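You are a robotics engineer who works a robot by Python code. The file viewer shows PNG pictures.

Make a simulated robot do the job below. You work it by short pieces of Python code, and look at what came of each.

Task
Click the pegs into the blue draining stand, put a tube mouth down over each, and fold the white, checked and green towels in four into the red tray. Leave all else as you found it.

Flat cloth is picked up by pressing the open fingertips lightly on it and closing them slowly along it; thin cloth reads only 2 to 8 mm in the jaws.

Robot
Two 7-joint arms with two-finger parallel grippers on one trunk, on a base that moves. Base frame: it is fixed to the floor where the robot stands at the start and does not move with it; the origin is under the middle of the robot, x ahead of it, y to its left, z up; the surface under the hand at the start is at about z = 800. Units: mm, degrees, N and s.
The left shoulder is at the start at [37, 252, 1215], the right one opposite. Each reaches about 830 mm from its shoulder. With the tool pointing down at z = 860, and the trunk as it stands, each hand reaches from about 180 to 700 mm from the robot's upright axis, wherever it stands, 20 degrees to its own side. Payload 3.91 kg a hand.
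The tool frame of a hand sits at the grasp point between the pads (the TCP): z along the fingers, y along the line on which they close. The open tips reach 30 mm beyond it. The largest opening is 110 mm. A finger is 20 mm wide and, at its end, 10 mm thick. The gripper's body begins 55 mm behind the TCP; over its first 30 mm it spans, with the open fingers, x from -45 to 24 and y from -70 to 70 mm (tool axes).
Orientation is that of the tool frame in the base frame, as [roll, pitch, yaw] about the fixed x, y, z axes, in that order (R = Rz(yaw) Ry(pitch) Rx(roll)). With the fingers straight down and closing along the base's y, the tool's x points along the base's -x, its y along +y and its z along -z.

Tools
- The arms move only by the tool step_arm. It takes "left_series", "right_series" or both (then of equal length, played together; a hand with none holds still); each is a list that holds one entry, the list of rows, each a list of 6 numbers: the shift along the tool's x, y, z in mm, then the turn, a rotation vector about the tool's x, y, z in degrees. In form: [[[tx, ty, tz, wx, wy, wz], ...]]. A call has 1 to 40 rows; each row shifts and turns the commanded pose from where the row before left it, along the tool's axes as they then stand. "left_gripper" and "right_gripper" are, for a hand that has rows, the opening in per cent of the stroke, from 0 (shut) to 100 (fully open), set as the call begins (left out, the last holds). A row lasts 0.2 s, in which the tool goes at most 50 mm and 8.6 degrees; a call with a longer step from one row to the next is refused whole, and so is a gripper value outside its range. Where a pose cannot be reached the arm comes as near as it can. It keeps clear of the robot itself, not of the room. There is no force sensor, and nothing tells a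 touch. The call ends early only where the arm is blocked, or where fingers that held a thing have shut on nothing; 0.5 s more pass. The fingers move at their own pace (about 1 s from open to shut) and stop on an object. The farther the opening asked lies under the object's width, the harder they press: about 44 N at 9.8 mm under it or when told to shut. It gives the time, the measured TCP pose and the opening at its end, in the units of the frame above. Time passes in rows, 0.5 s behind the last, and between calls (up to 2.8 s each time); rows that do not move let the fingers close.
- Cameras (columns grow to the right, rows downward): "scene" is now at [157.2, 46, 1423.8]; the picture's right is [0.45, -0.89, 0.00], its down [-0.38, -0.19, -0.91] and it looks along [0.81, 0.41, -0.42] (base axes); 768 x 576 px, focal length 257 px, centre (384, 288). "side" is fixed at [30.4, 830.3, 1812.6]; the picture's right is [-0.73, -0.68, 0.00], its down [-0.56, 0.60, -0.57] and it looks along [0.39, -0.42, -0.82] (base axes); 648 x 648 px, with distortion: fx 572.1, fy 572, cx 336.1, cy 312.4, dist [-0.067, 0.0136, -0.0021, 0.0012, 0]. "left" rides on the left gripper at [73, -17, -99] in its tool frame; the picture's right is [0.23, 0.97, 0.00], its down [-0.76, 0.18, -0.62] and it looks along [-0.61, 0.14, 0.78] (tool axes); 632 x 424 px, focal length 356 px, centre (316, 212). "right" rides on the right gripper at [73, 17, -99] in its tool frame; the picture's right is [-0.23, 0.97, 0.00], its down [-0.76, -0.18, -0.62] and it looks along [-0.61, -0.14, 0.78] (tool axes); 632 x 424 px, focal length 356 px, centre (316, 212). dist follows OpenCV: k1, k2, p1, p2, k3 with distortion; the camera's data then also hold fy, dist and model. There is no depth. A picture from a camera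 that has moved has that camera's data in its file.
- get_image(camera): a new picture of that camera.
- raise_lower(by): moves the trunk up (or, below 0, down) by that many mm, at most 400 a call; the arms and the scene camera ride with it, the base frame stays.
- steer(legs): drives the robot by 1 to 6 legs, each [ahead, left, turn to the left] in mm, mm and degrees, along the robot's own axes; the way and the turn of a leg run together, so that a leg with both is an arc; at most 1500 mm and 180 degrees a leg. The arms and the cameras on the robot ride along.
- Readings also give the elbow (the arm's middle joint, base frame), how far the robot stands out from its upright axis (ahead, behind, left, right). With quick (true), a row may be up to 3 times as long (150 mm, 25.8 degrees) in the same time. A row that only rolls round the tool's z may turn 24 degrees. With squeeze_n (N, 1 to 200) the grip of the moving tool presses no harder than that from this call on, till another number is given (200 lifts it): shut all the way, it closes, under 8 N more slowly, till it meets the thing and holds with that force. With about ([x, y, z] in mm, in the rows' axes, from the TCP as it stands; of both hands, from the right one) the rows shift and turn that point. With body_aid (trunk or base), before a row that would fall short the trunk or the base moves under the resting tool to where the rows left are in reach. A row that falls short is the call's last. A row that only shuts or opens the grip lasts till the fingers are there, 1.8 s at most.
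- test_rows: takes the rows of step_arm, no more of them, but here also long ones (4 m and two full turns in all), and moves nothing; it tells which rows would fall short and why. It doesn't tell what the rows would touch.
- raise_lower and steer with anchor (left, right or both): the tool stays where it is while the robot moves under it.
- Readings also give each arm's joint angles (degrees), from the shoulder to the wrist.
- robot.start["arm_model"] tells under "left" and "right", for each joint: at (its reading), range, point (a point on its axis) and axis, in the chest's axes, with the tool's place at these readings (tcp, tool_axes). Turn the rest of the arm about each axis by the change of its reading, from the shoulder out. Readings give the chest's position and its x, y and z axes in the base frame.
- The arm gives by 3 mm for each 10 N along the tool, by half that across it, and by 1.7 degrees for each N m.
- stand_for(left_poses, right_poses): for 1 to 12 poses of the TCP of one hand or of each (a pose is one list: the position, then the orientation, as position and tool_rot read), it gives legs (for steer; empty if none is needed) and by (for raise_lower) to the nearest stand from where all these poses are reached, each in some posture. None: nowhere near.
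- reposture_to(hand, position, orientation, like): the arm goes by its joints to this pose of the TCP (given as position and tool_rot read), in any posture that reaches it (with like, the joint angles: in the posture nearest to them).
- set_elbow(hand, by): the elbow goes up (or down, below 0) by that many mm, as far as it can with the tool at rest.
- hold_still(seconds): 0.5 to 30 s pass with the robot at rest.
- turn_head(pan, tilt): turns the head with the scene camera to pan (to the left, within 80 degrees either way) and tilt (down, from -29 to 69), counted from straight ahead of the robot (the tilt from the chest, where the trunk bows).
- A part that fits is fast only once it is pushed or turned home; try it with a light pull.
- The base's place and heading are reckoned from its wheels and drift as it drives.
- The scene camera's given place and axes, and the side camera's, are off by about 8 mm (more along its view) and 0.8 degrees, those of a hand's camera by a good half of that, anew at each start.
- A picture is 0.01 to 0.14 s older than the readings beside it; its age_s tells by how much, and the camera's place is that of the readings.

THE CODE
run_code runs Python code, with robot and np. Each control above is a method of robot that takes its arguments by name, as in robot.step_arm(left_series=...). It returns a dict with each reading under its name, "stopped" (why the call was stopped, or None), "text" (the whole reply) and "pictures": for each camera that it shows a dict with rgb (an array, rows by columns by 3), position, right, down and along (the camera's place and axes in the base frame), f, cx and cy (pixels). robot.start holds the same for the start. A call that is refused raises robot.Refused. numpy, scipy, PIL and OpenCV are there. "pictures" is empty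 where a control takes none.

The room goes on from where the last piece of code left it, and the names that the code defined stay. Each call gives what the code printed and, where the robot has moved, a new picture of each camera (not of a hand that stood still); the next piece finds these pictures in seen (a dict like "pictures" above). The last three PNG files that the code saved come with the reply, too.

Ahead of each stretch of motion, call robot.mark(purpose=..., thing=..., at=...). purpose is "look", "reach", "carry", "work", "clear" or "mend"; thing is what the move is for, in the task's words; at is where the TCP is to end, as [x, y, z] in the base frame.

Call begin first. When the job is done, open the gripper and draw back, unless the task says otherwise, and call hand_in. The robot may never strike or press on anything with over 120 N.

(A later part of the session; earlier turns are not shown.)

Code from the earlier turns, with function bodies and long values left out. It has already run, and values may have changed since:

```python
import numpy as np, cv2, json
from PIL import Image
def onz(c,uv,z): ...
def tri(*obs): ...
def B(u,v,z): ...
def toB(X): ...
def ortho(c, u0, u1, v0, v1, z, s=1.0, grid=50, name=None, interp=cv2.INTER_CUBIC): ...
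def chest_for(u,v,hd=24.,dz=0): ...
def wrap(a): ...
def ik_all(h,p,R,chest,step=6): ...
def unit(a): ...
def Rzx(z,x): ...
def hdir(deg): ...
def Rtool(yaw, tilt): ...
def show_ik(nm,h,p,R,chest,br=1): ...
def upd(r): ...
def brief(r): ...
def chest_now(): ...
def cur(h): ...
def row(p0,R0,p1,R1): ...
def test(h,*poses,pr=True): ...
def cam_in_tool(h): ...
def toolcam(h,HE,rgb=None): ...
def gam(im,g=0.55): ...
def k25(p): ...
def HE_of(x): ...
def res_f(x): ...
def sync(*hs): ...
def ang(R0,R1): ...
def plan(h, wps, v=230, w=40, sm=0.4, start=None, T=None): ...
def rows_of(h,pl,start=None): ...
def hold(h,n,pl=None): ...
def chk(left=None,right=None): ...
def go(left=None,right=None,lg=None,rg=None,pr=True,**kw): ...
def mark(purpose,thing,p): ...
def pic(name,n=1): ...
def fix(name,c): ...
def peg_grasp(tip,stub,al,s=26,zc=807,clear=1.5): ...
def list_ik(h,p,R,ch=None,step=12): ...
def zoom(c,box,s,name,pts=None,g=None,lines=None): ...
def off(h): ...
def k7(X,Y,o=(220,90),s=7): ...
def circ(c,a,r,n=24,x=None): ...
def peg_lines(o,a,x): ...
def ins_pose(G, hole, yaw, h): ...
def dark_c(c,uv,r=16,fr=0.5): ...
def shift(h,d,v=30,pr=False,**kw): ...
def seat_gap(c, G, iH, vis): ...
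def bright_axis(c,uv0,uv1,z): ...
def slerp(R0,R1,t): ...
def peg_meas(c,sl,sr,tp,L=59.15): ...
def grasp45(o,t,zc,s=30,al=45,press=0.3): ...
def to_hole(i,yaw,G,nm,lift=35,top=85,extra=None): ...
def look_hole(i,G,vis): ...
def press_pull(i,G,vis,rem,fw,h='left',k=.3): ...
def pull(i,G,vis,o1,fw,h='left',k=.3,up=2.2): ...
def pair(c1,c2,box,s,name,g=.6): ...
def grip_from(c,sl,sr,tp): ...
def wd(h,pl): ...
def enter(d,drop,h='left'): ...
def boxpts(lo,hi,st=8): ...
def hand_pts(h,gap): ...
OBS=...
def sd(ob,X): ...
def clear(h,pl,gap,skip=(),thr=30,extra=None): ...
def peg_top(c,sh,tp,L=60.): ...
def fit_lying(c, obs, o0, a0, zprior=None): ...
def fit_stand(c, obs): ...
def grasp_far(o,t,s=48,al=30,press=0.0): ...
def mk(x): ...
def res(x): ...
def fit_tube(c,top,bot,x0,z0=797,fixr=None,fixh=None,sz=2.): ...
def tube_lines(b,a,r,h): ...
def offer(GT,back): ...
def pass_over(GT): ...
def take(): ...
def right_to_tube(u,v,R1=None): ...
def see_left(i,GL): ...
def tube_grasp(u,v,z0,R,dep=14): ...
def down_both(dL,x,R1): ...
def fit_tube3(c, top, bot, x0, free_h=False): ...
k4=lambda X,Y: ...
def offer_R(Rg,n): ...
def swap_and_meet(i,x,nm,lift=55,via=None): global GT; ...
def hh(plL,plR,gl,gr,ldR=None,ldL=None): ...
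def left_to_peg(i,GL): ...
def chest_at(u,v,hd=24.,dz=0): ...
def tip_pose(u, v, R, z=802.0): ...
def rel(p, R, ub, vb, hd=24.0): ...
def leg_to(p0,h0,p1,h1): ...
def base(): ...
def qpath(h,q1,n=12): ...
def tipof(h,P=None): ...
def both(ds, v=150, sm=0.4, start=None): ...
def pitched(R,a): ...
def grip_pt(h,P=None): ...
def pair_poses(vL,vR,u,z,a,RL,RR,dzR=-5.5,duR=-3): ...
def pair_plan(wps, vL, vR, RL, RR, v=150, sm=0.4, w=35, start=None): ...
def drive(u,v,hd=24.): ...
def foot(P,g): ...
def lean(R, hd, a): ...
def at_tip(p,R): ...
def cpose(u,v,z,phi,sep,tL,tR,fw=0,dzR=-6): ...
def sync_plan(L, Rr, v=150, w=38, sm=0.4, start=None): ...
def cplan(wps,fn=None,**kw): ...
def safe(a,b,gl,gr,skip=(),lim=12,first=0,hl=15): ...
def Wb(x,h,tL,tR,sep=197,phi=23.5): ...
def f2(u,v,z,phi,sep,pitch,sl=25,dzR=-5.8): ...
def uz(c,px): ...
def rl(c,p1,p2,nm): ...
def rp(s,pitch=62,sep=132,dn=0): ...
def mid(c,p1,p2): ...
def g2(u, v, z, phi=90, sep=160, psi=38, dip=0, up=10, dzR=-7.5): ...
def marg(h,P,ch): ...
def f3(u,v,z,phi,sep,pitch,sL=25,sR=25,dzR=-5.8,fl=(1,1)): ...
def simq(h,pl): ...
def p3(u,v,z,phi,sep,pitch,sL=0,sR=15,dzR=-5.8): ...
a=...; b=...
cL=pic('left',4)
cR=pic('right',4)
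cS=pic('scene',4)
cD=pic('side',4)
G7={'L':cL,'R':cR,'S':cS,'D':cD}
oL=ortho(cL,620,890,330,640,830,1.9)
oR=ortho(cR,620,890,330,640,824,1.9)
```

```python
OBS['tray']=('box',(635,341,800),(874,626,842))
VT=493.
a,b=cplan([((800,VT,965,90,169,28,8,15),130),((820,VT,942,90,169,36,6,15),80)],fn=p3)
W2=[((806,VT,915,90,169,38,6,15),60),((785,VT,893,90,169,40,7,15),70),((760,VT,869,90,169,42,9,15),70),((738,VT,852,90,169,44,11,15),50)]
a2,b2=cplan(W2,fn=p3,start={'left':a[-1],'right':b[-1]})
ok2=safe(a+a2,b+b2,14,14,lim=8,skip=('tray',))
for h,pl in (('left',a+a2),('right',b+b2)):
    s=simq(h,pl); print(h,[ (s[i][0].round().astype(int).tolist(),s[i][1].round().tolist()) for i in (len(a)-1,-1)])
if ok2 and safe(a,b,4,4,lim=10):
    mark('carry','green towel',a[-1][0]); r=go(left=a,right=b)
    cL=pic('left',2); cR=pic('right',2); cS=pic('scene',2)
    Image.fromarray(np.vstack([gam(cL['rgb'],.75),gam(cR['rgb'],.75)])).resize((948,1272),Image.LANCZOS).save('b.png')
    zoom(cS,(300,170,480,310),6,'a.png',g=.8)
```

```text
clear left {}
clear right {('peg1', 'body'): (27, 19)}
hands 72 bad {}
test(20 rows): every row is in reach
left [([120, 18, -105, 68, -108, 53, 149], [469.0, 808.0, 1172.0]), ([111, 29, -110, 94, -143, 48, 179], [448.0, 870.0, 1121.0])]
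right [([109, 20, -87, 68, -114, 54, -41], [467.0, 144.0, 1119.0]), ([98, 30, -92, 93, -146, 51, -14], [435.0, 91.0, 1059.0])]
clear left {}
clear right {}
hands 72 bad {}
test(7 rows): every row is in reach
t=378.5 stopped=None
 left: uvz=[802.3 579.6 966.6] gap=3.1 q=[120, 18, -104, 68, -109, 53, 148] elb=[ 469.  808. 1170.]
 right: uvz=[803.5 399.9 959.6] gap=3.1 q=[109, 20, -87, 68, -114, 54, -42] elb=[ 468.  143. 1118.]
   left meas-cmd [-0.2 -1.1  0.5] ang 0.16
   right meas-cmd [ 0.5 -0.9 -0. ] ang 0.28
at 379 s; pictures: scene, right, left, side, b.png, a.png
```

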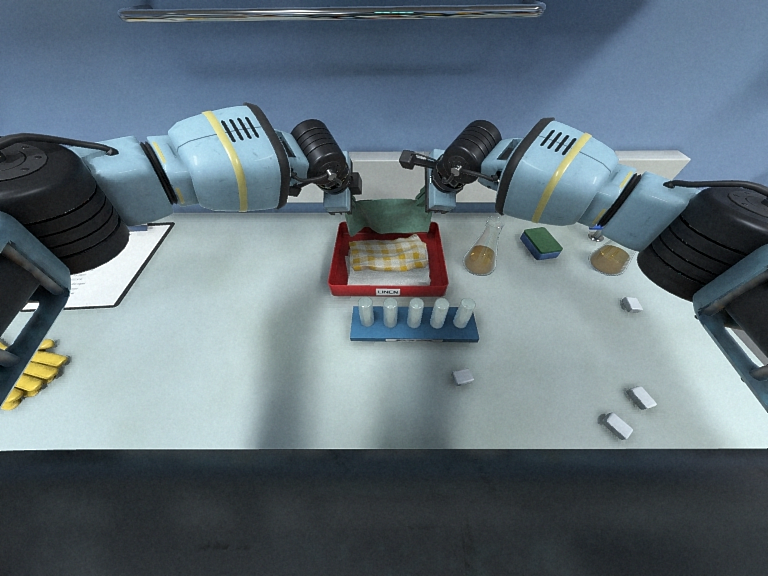

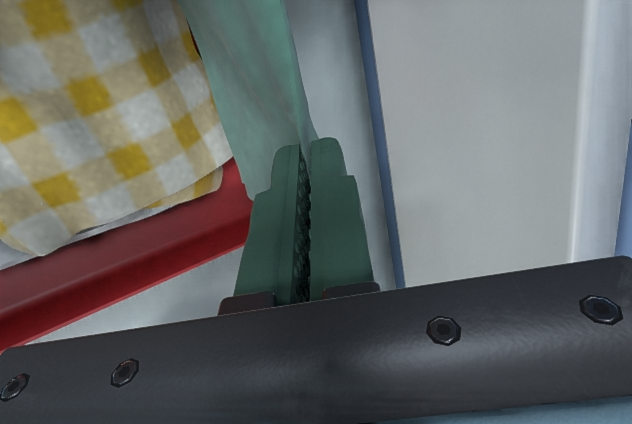

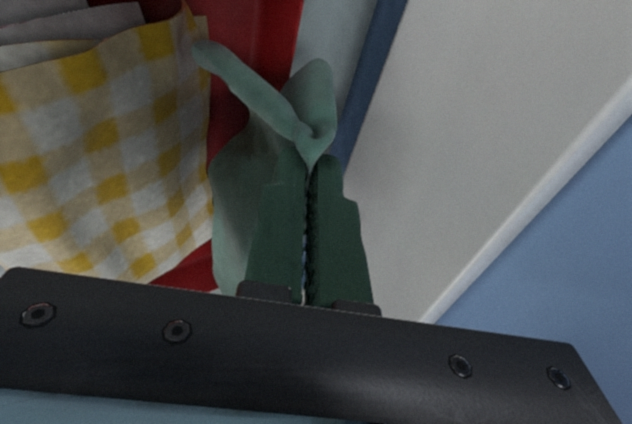

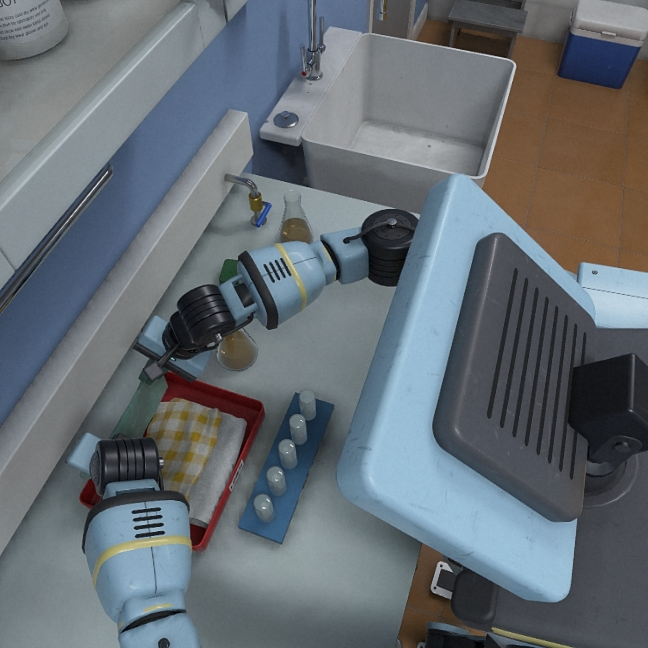

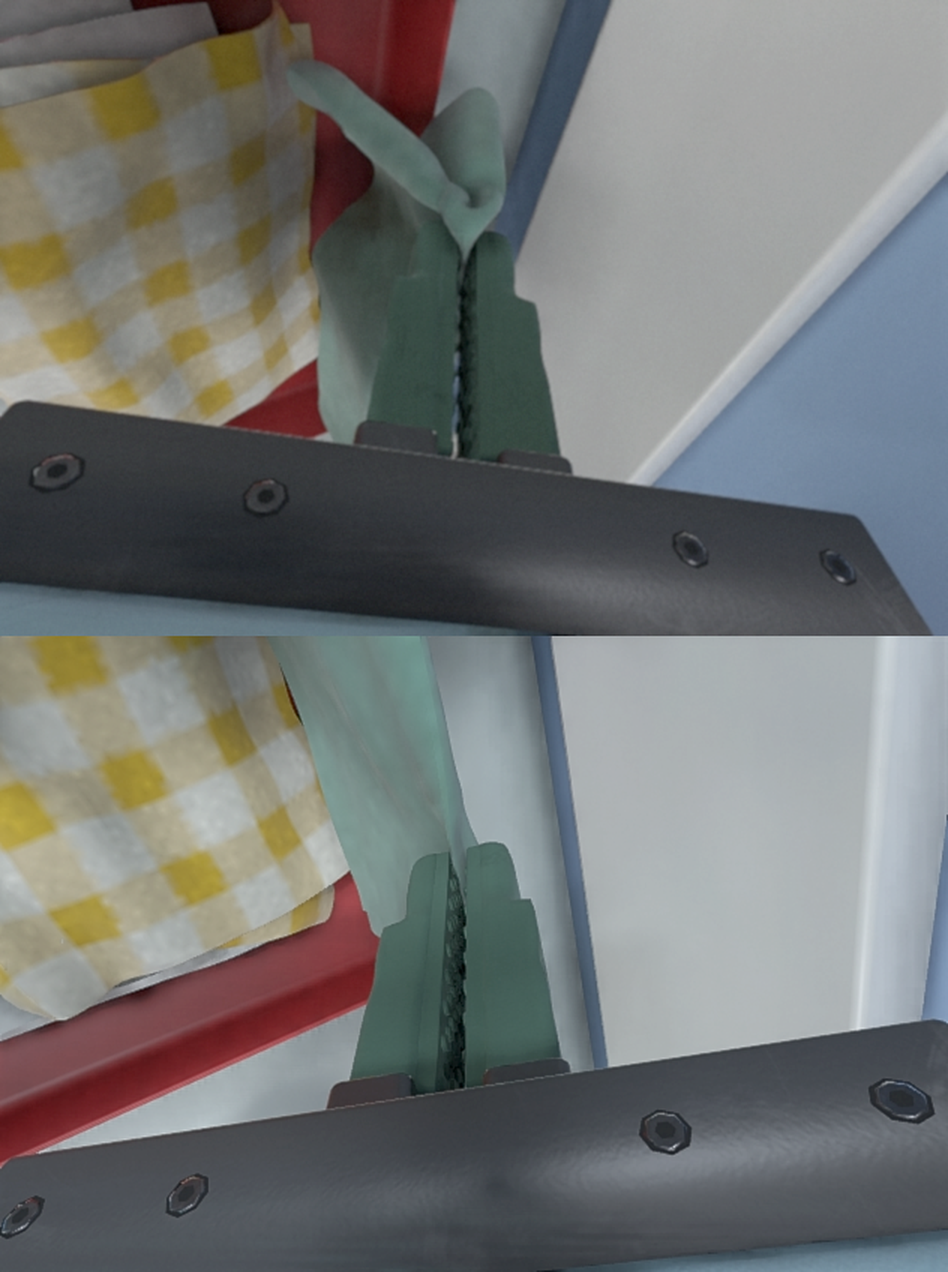

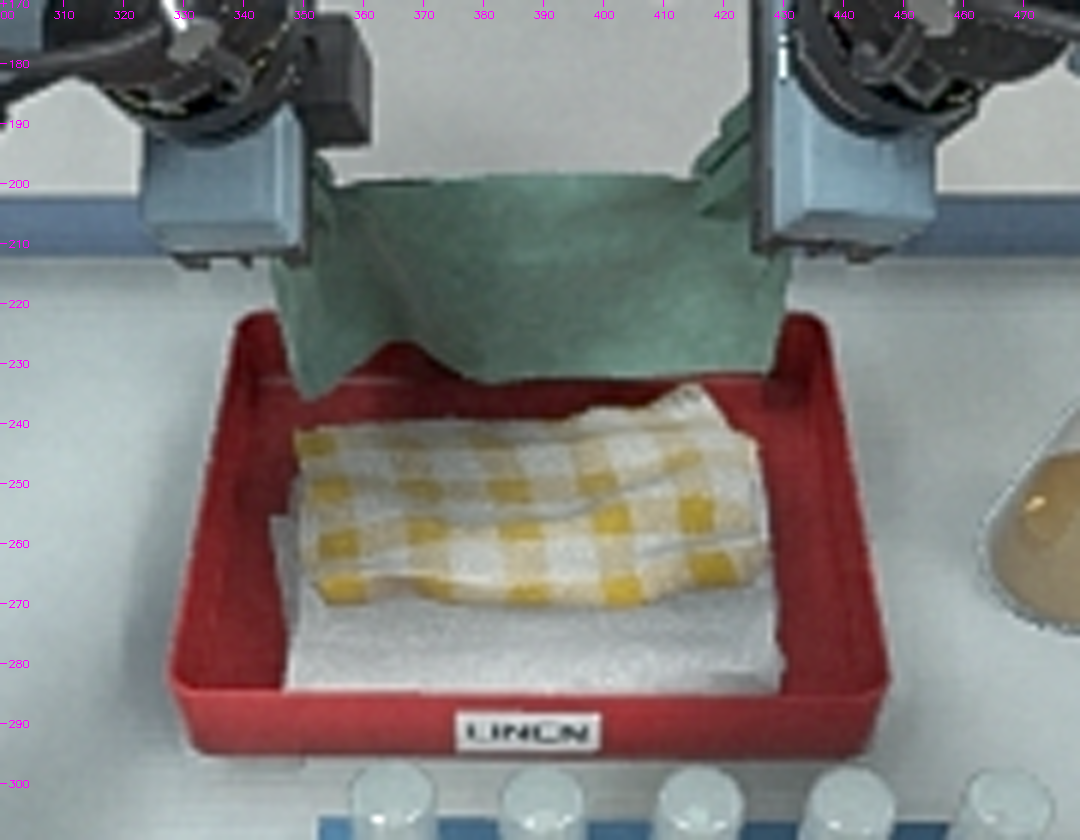

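```python
for nm,c,p,q in (('near L corner',cL,(198,44),(351.5,236)),('mid edge',cL,(210,170),(380,233)),('wave',cL,(250,118),(366,226.5)),('R corner',cR,(246,190),(427.5,232))):
    X,e=tri((c,p),(cS,q)); print(nm,toB(X),np.round(e,1))
print('far L corner',[toB(onz(cL,(320,60),z)) for z in (865,875,885)])
oL=ortho(cL,680,880,360,630,830,2.1); oR=ortho(cR,680,880,360,630,824,2.1)
Image.fromarray(np.hstack([gam(oL,.75),gam(oR,.75)])).save('a.png')
# heights of checked squares from the two positions of each hand camera
Image.fromarray(np.hstack([gam(ortho(G7['L'],680,880,360,630,830,2.1),.75),gam(ortho(G7['R'],680,880,360,630,824,2.1),.75)])).save('b.png')
for c in (cL,cR,G7['L'],G7['R']): print(toB(c['position']))
```

```text
near L corner [819.4 578.4 838.8] [4.4 4.4]
mid edge [823.1 498.1 848.2] [2.4 2.4]
wave [848.3 537.4 850.2] [2.1 2.1]
R corner [817.3 375.8 857.5] [6.7 6.7]
far L corner [array([880. , 583.4, 865. ]), array([871.4, 588.4, 875. ]), array([862.8, 593.4, 885. ])]
[ 739.1  665.7 1028.8]
[ 754.5  443.5 1055.7]
[ 696.6  679.4 1069.6]
[ 720.7  439.5 1105. ]
at 379 s; pictures: a.png, b.png
```

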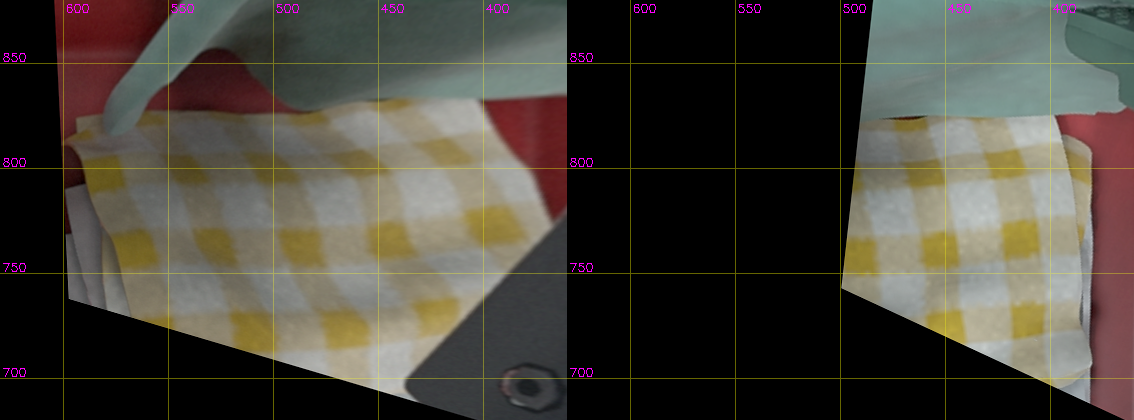

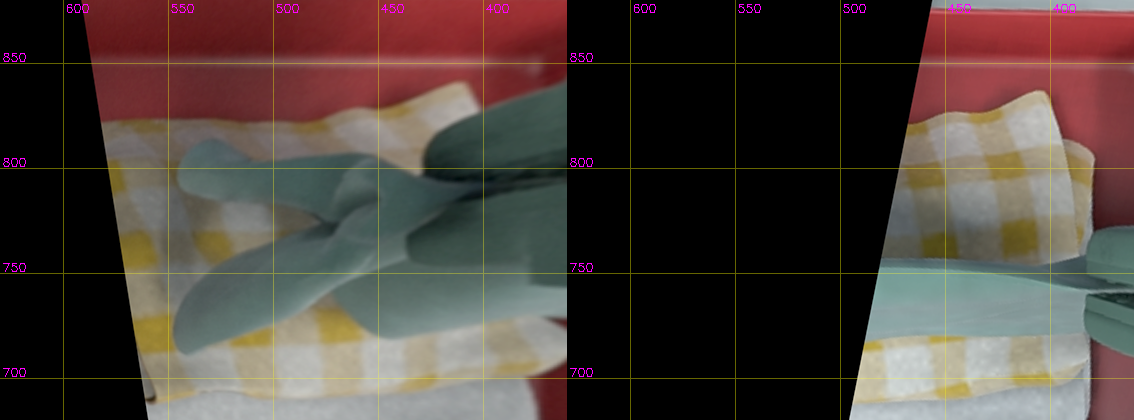

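```python
W2=[((823,VT,927,90,169,37,6,15),50),((812,VT,911,90,169,39,6,15),55),((792,VT,893,90,169,41,7,15),60),((767,VT,872,90,169,43,9,15),60),((745,VT,856,90,169,46,11,15),45)]
a,b=cplan(W2,fn=p3)
if safe(a,b,14,14,lim=8,skip=('tray',)):
    print(clear('left',a,14),clear('right',b,14))
    mark('carry','green towel',a[-1][0]); r=go(left=a,right=b)
    cL=pic('left',2); cR=pic('right',2); cS=pic('scene',3); cD=pic('side',3)
    Image.fromarray(np.vstack([gam(cL['rgb'],.75),gam(cR['rgb'],.75)])).resize((948,1272),Image.LANCZOS).save('b.png')
    zoom(cS,(300,190,480,310),6,'a.png',g=.8); zoom(cD,(70,355,280,560),5,'c.png')
```

```text
clear left {}
clear right {}
hands 72 bad {}
test(14 rows): every row is in reach
clear left {('tray', 'fing'): (0, 13), ('tray', 'body'): (27, 13)}
clear right {('tray', 'fing'): (-6, 13), ('tray', 'body'): (19, 13)}
{('tray', 'fing'): (0, 13), ('tray', 'body'): (27, 13)} {('tray', 'fing'): (-6, 13), ('tray', 'body'): (19, 13)}
t=382.2 stopped=None
 left: uvz=[724.2 581.7 876.5] gap=3.1 q=[101, 30, -95, 93, -148, 53, 169] elb=[ 436.  876. 1073.]
 right: uvz=[724.9 399.8 869.7] gap=3.1 q=[97, 30, -91, 92, -148, 50, -14] elb=[ 435.   92. 1055.]
   left meas-cmd [ 0.4 -1.5  0. ] ang 0.19
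   right meas-cmd [ 0.7 -0.9 -0.6] ang 0.23
at 382 s; pictures: scene, right, left, side, b.png, a.png, c.png
```

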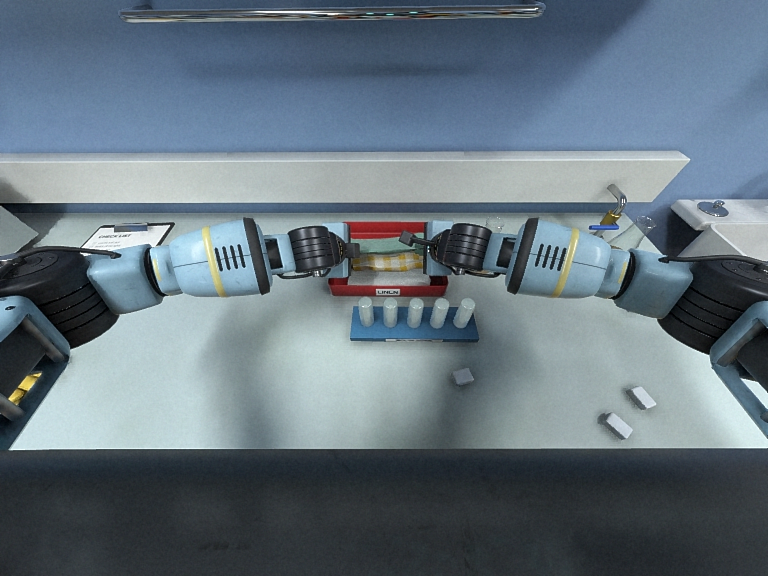

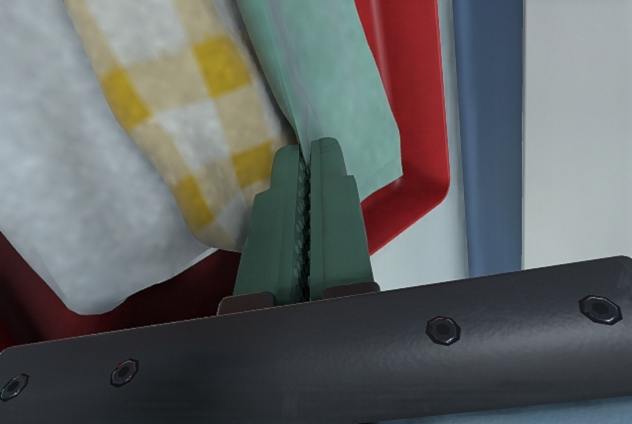

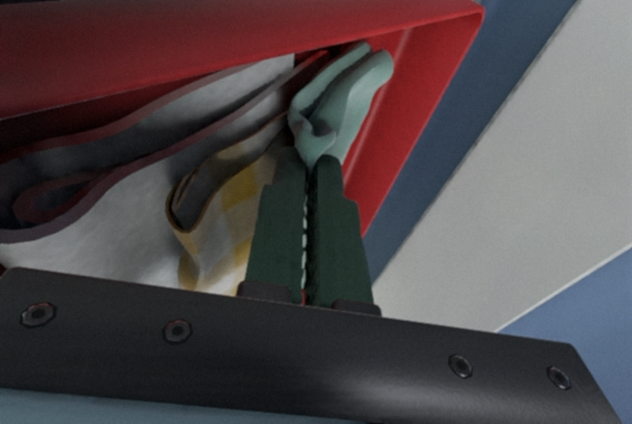

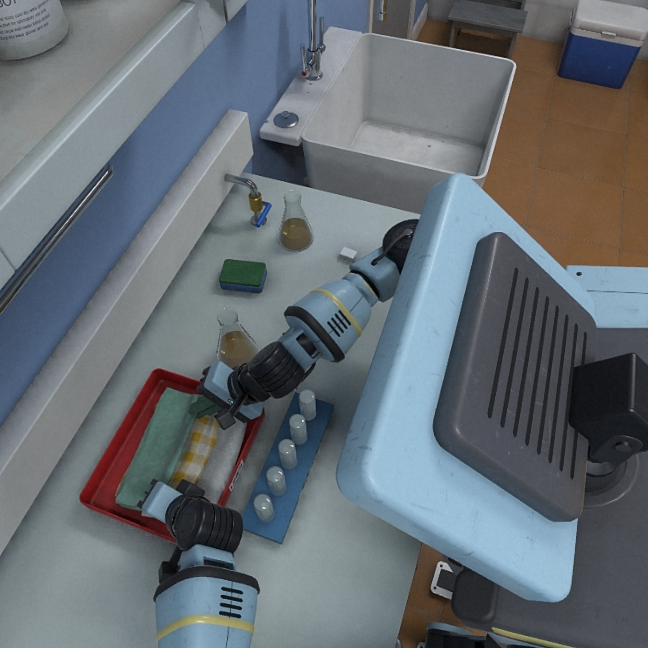

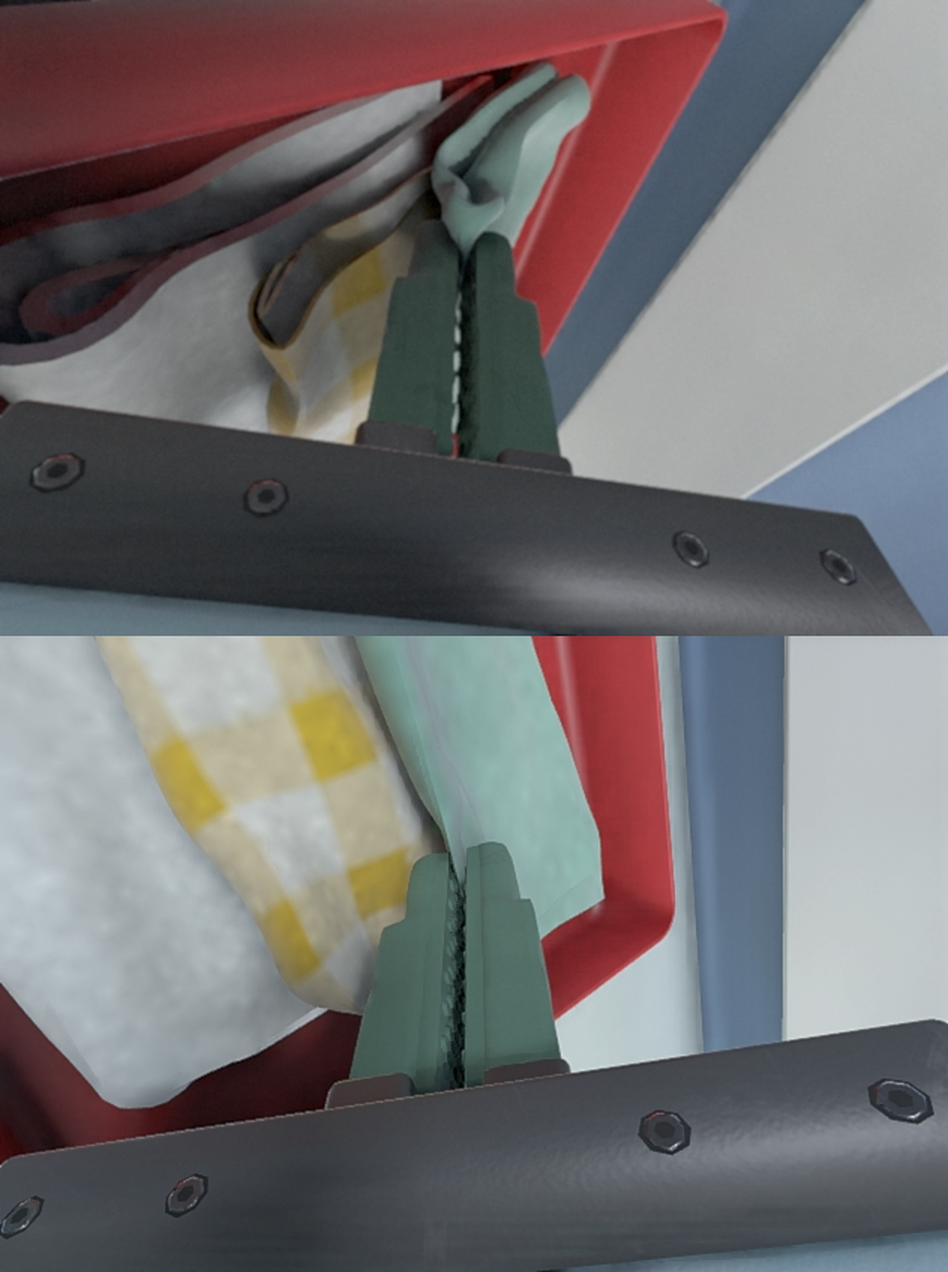

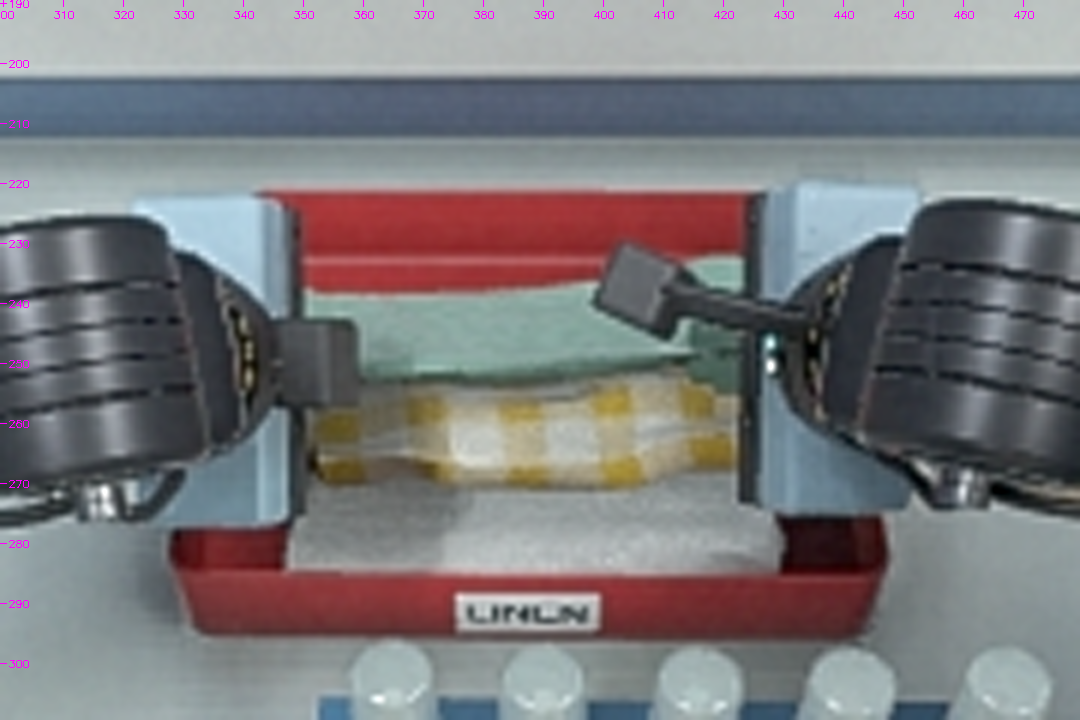

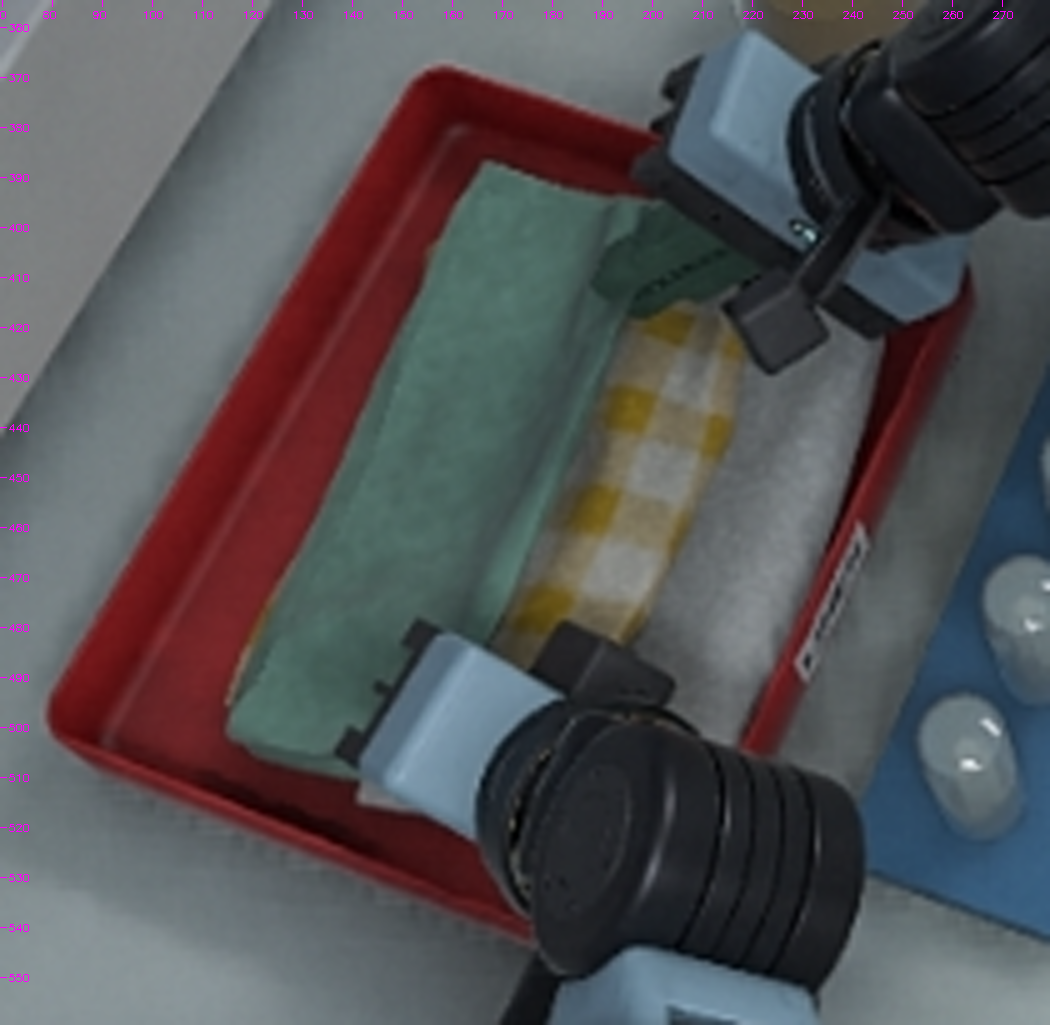

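```python
W3=[((742,VT,861,90,169,46,11,15),12),((723,VT,881,90,171,44,12,15),50),((712,VT,925,90,200,32,15,15),110),((690,VT,1010,90,300,22,18,18),150)]
a,b=cplan(W3,fn=p3,sm=.3)
if safe(a,b,16,16,lim=10,skip=('tray',)):
    mark('clear','green towel',a[-1][0]); r=go(left=a,right=b,lg=16,rg=16)
    cL=pic('left',3); cR=pic('right',3); cS=pic('scene',4); cD=pic('side',4)
    Image.fromarray(np.vstack([gam(cL['rgb'],.75),gam(cR['rgb'],.75)])).resize((948,1272),Image.LANCZOS).save('b.png')
    zoom(cS,(310,200,490,350),6,'a.png',g=.8); zoom(cD,(70,355,280,560),5,'c.png')
```

```text
clear left {}
clear right {}
hands 82 bad {}
test(13 rows): every row is in reach
t=385.5 stopped=None
 left: uvz=[ 679.1  651.3 1037.3] gap=16.1 q=[108, 41, -70, 96, -100, 78, 140] elb=[ 411.  931. 1126.]
 right: uvz=[ 679.   333.  1030.5] gap=16.1 q=[114, 41, -81, 97, -97, 71, -36] elb=[ 419.   37. 1153.]
   left meas-cmd [-0.2 -1.   0.8] ang 0.16
   right meas-cmd [-0.3 -0.7 -0.2] ang 0.22
at 386 s; pictures: scene, right, left, side, b.png, a.png, c.png
```

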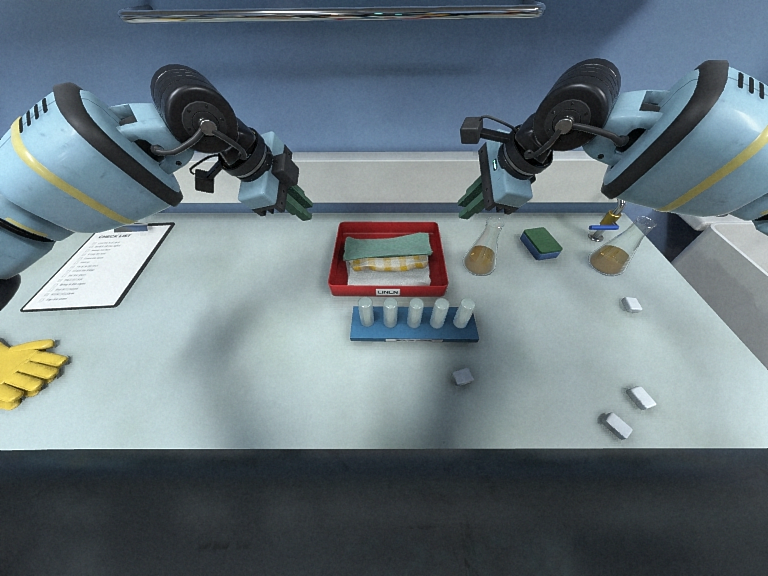

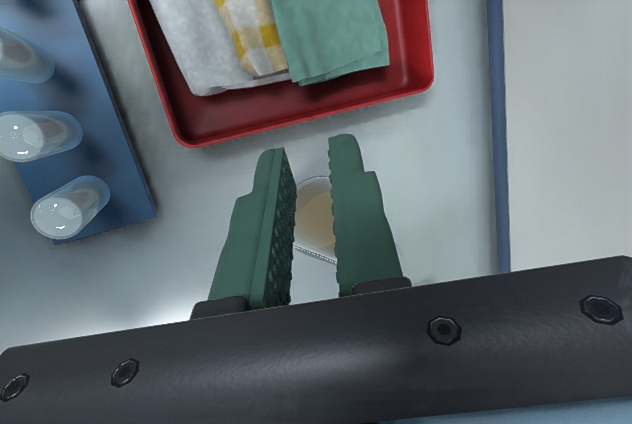

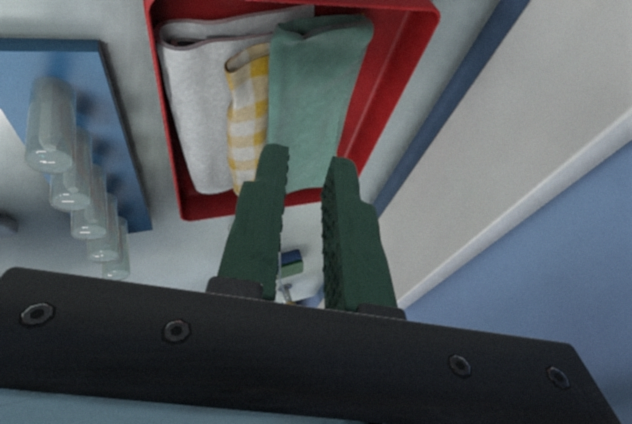

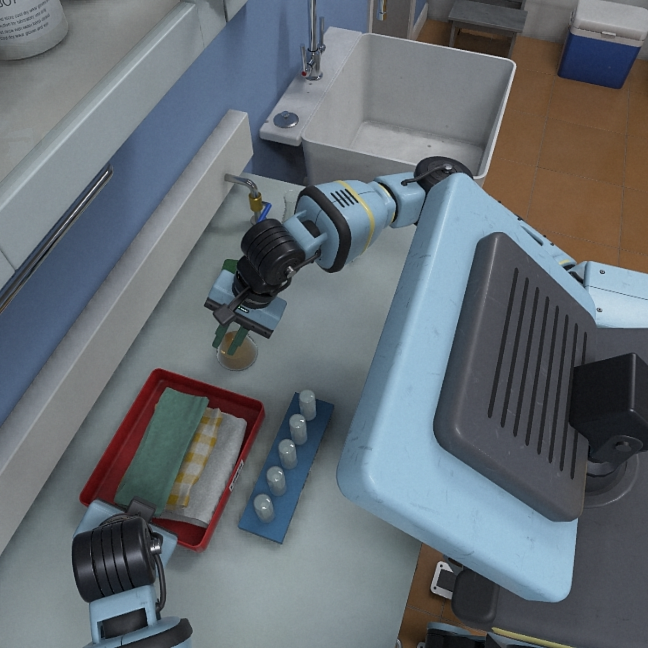

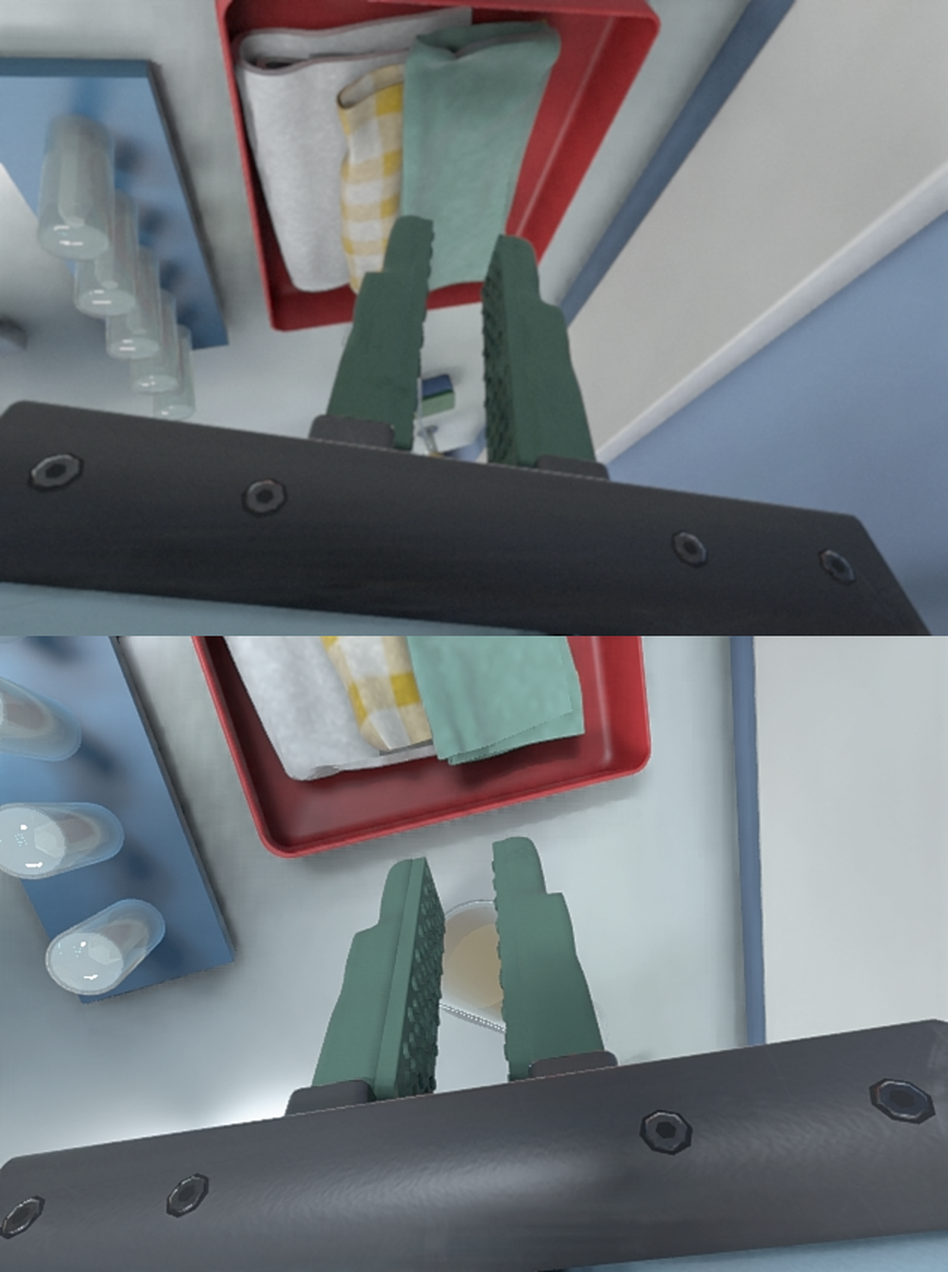

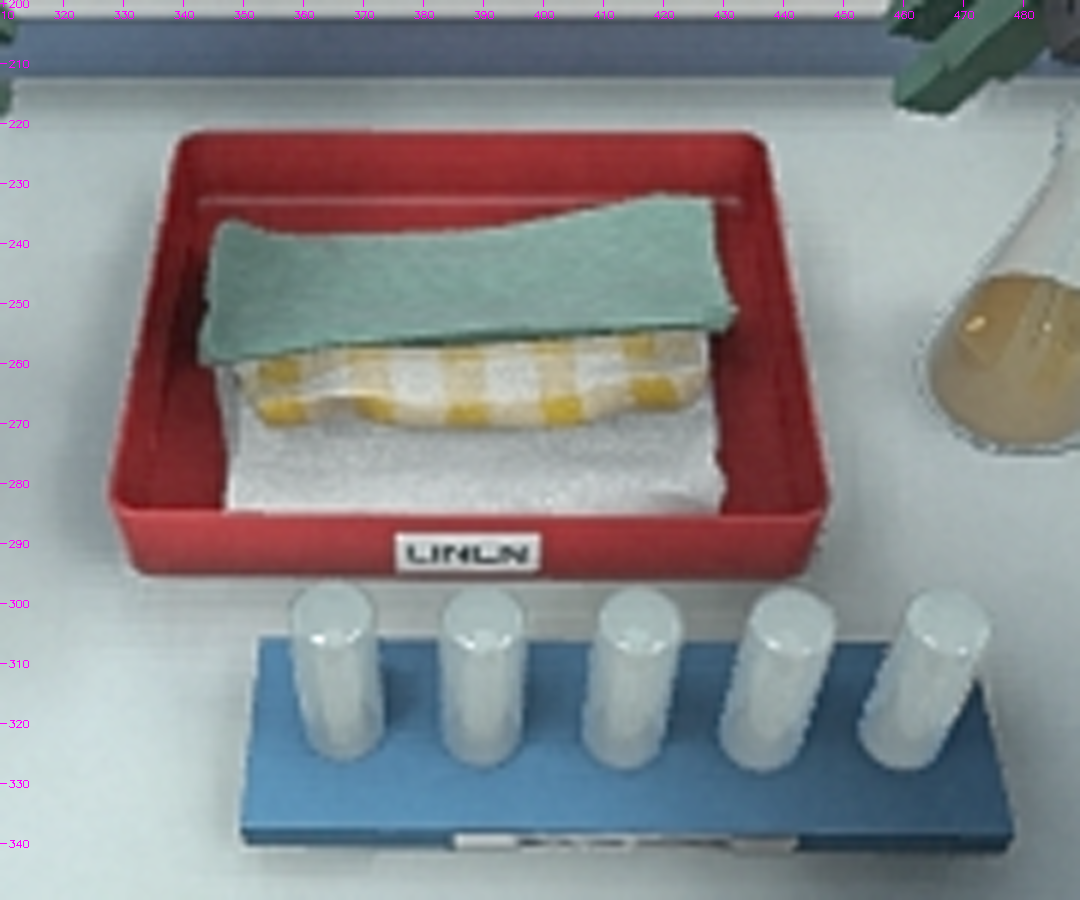

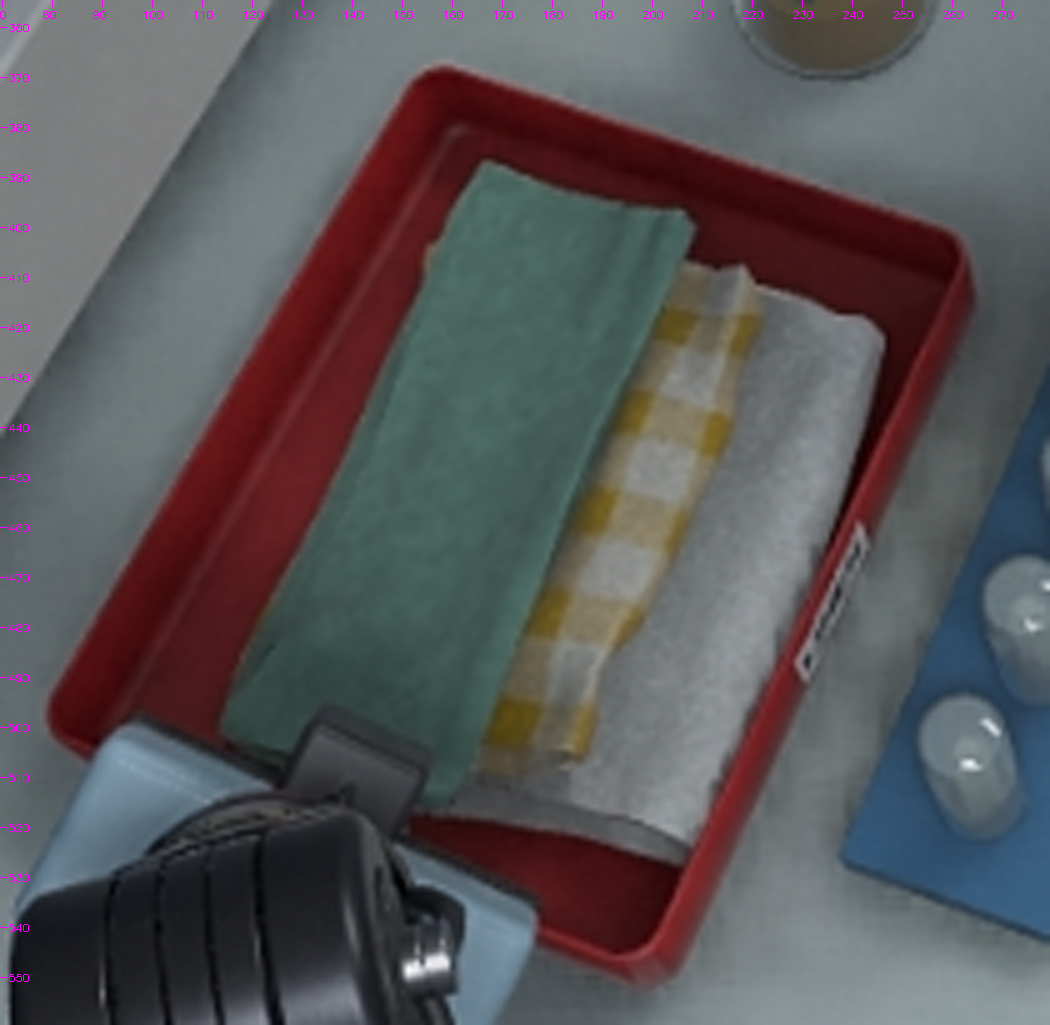

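```python
a,b=cplan([((560,VT-8,1090,90,440,12,22,22),170)],fn=p3)
if safe(a,b,80,80,lim=15):
    mark('clear','green towel',a[-1][0]); r=go(left=a,right=b,lg=80,rg=80)
cS=pic('scene',4); cD=pic('side',4)
s0=robot.start['pictures']
Image.fromarray(np.hstack([s0['side']['rgb'],cD['rgb']])).save('a.png')
Image.fromarray(np.vstack([s0['scene']['rgb'],cS['rgb']])).save('b.png')
zoom(cD,(70,355,350,560),4,'c.png')
```

```text
clear left {}
clear right {}
hands 238 bad {}
test(7 rows): every row is in reach
t=387.4 stopped=None
 left: uvz=[ 554.2  714.5 1117.5] gap=79.7 q=[113, 58, -62, 114, -78, 90, 145] elb=[ 342. 1003. 1158.]
 right: uvz=[ 554.   252.7 1111.4] gap=80.0 q=[121, 60, -73, 115, -75, 84, -35] elb=[ 335.  -45. 1180.]
   left meas-cmd [-0.  -1.8  0.3] ang 0.22
   right meas-cmd [-0.2 -1.  -0. ] ang 0.16
at 387 s; pictures: scene, right, left, side, a.png, b.png, c.png
```

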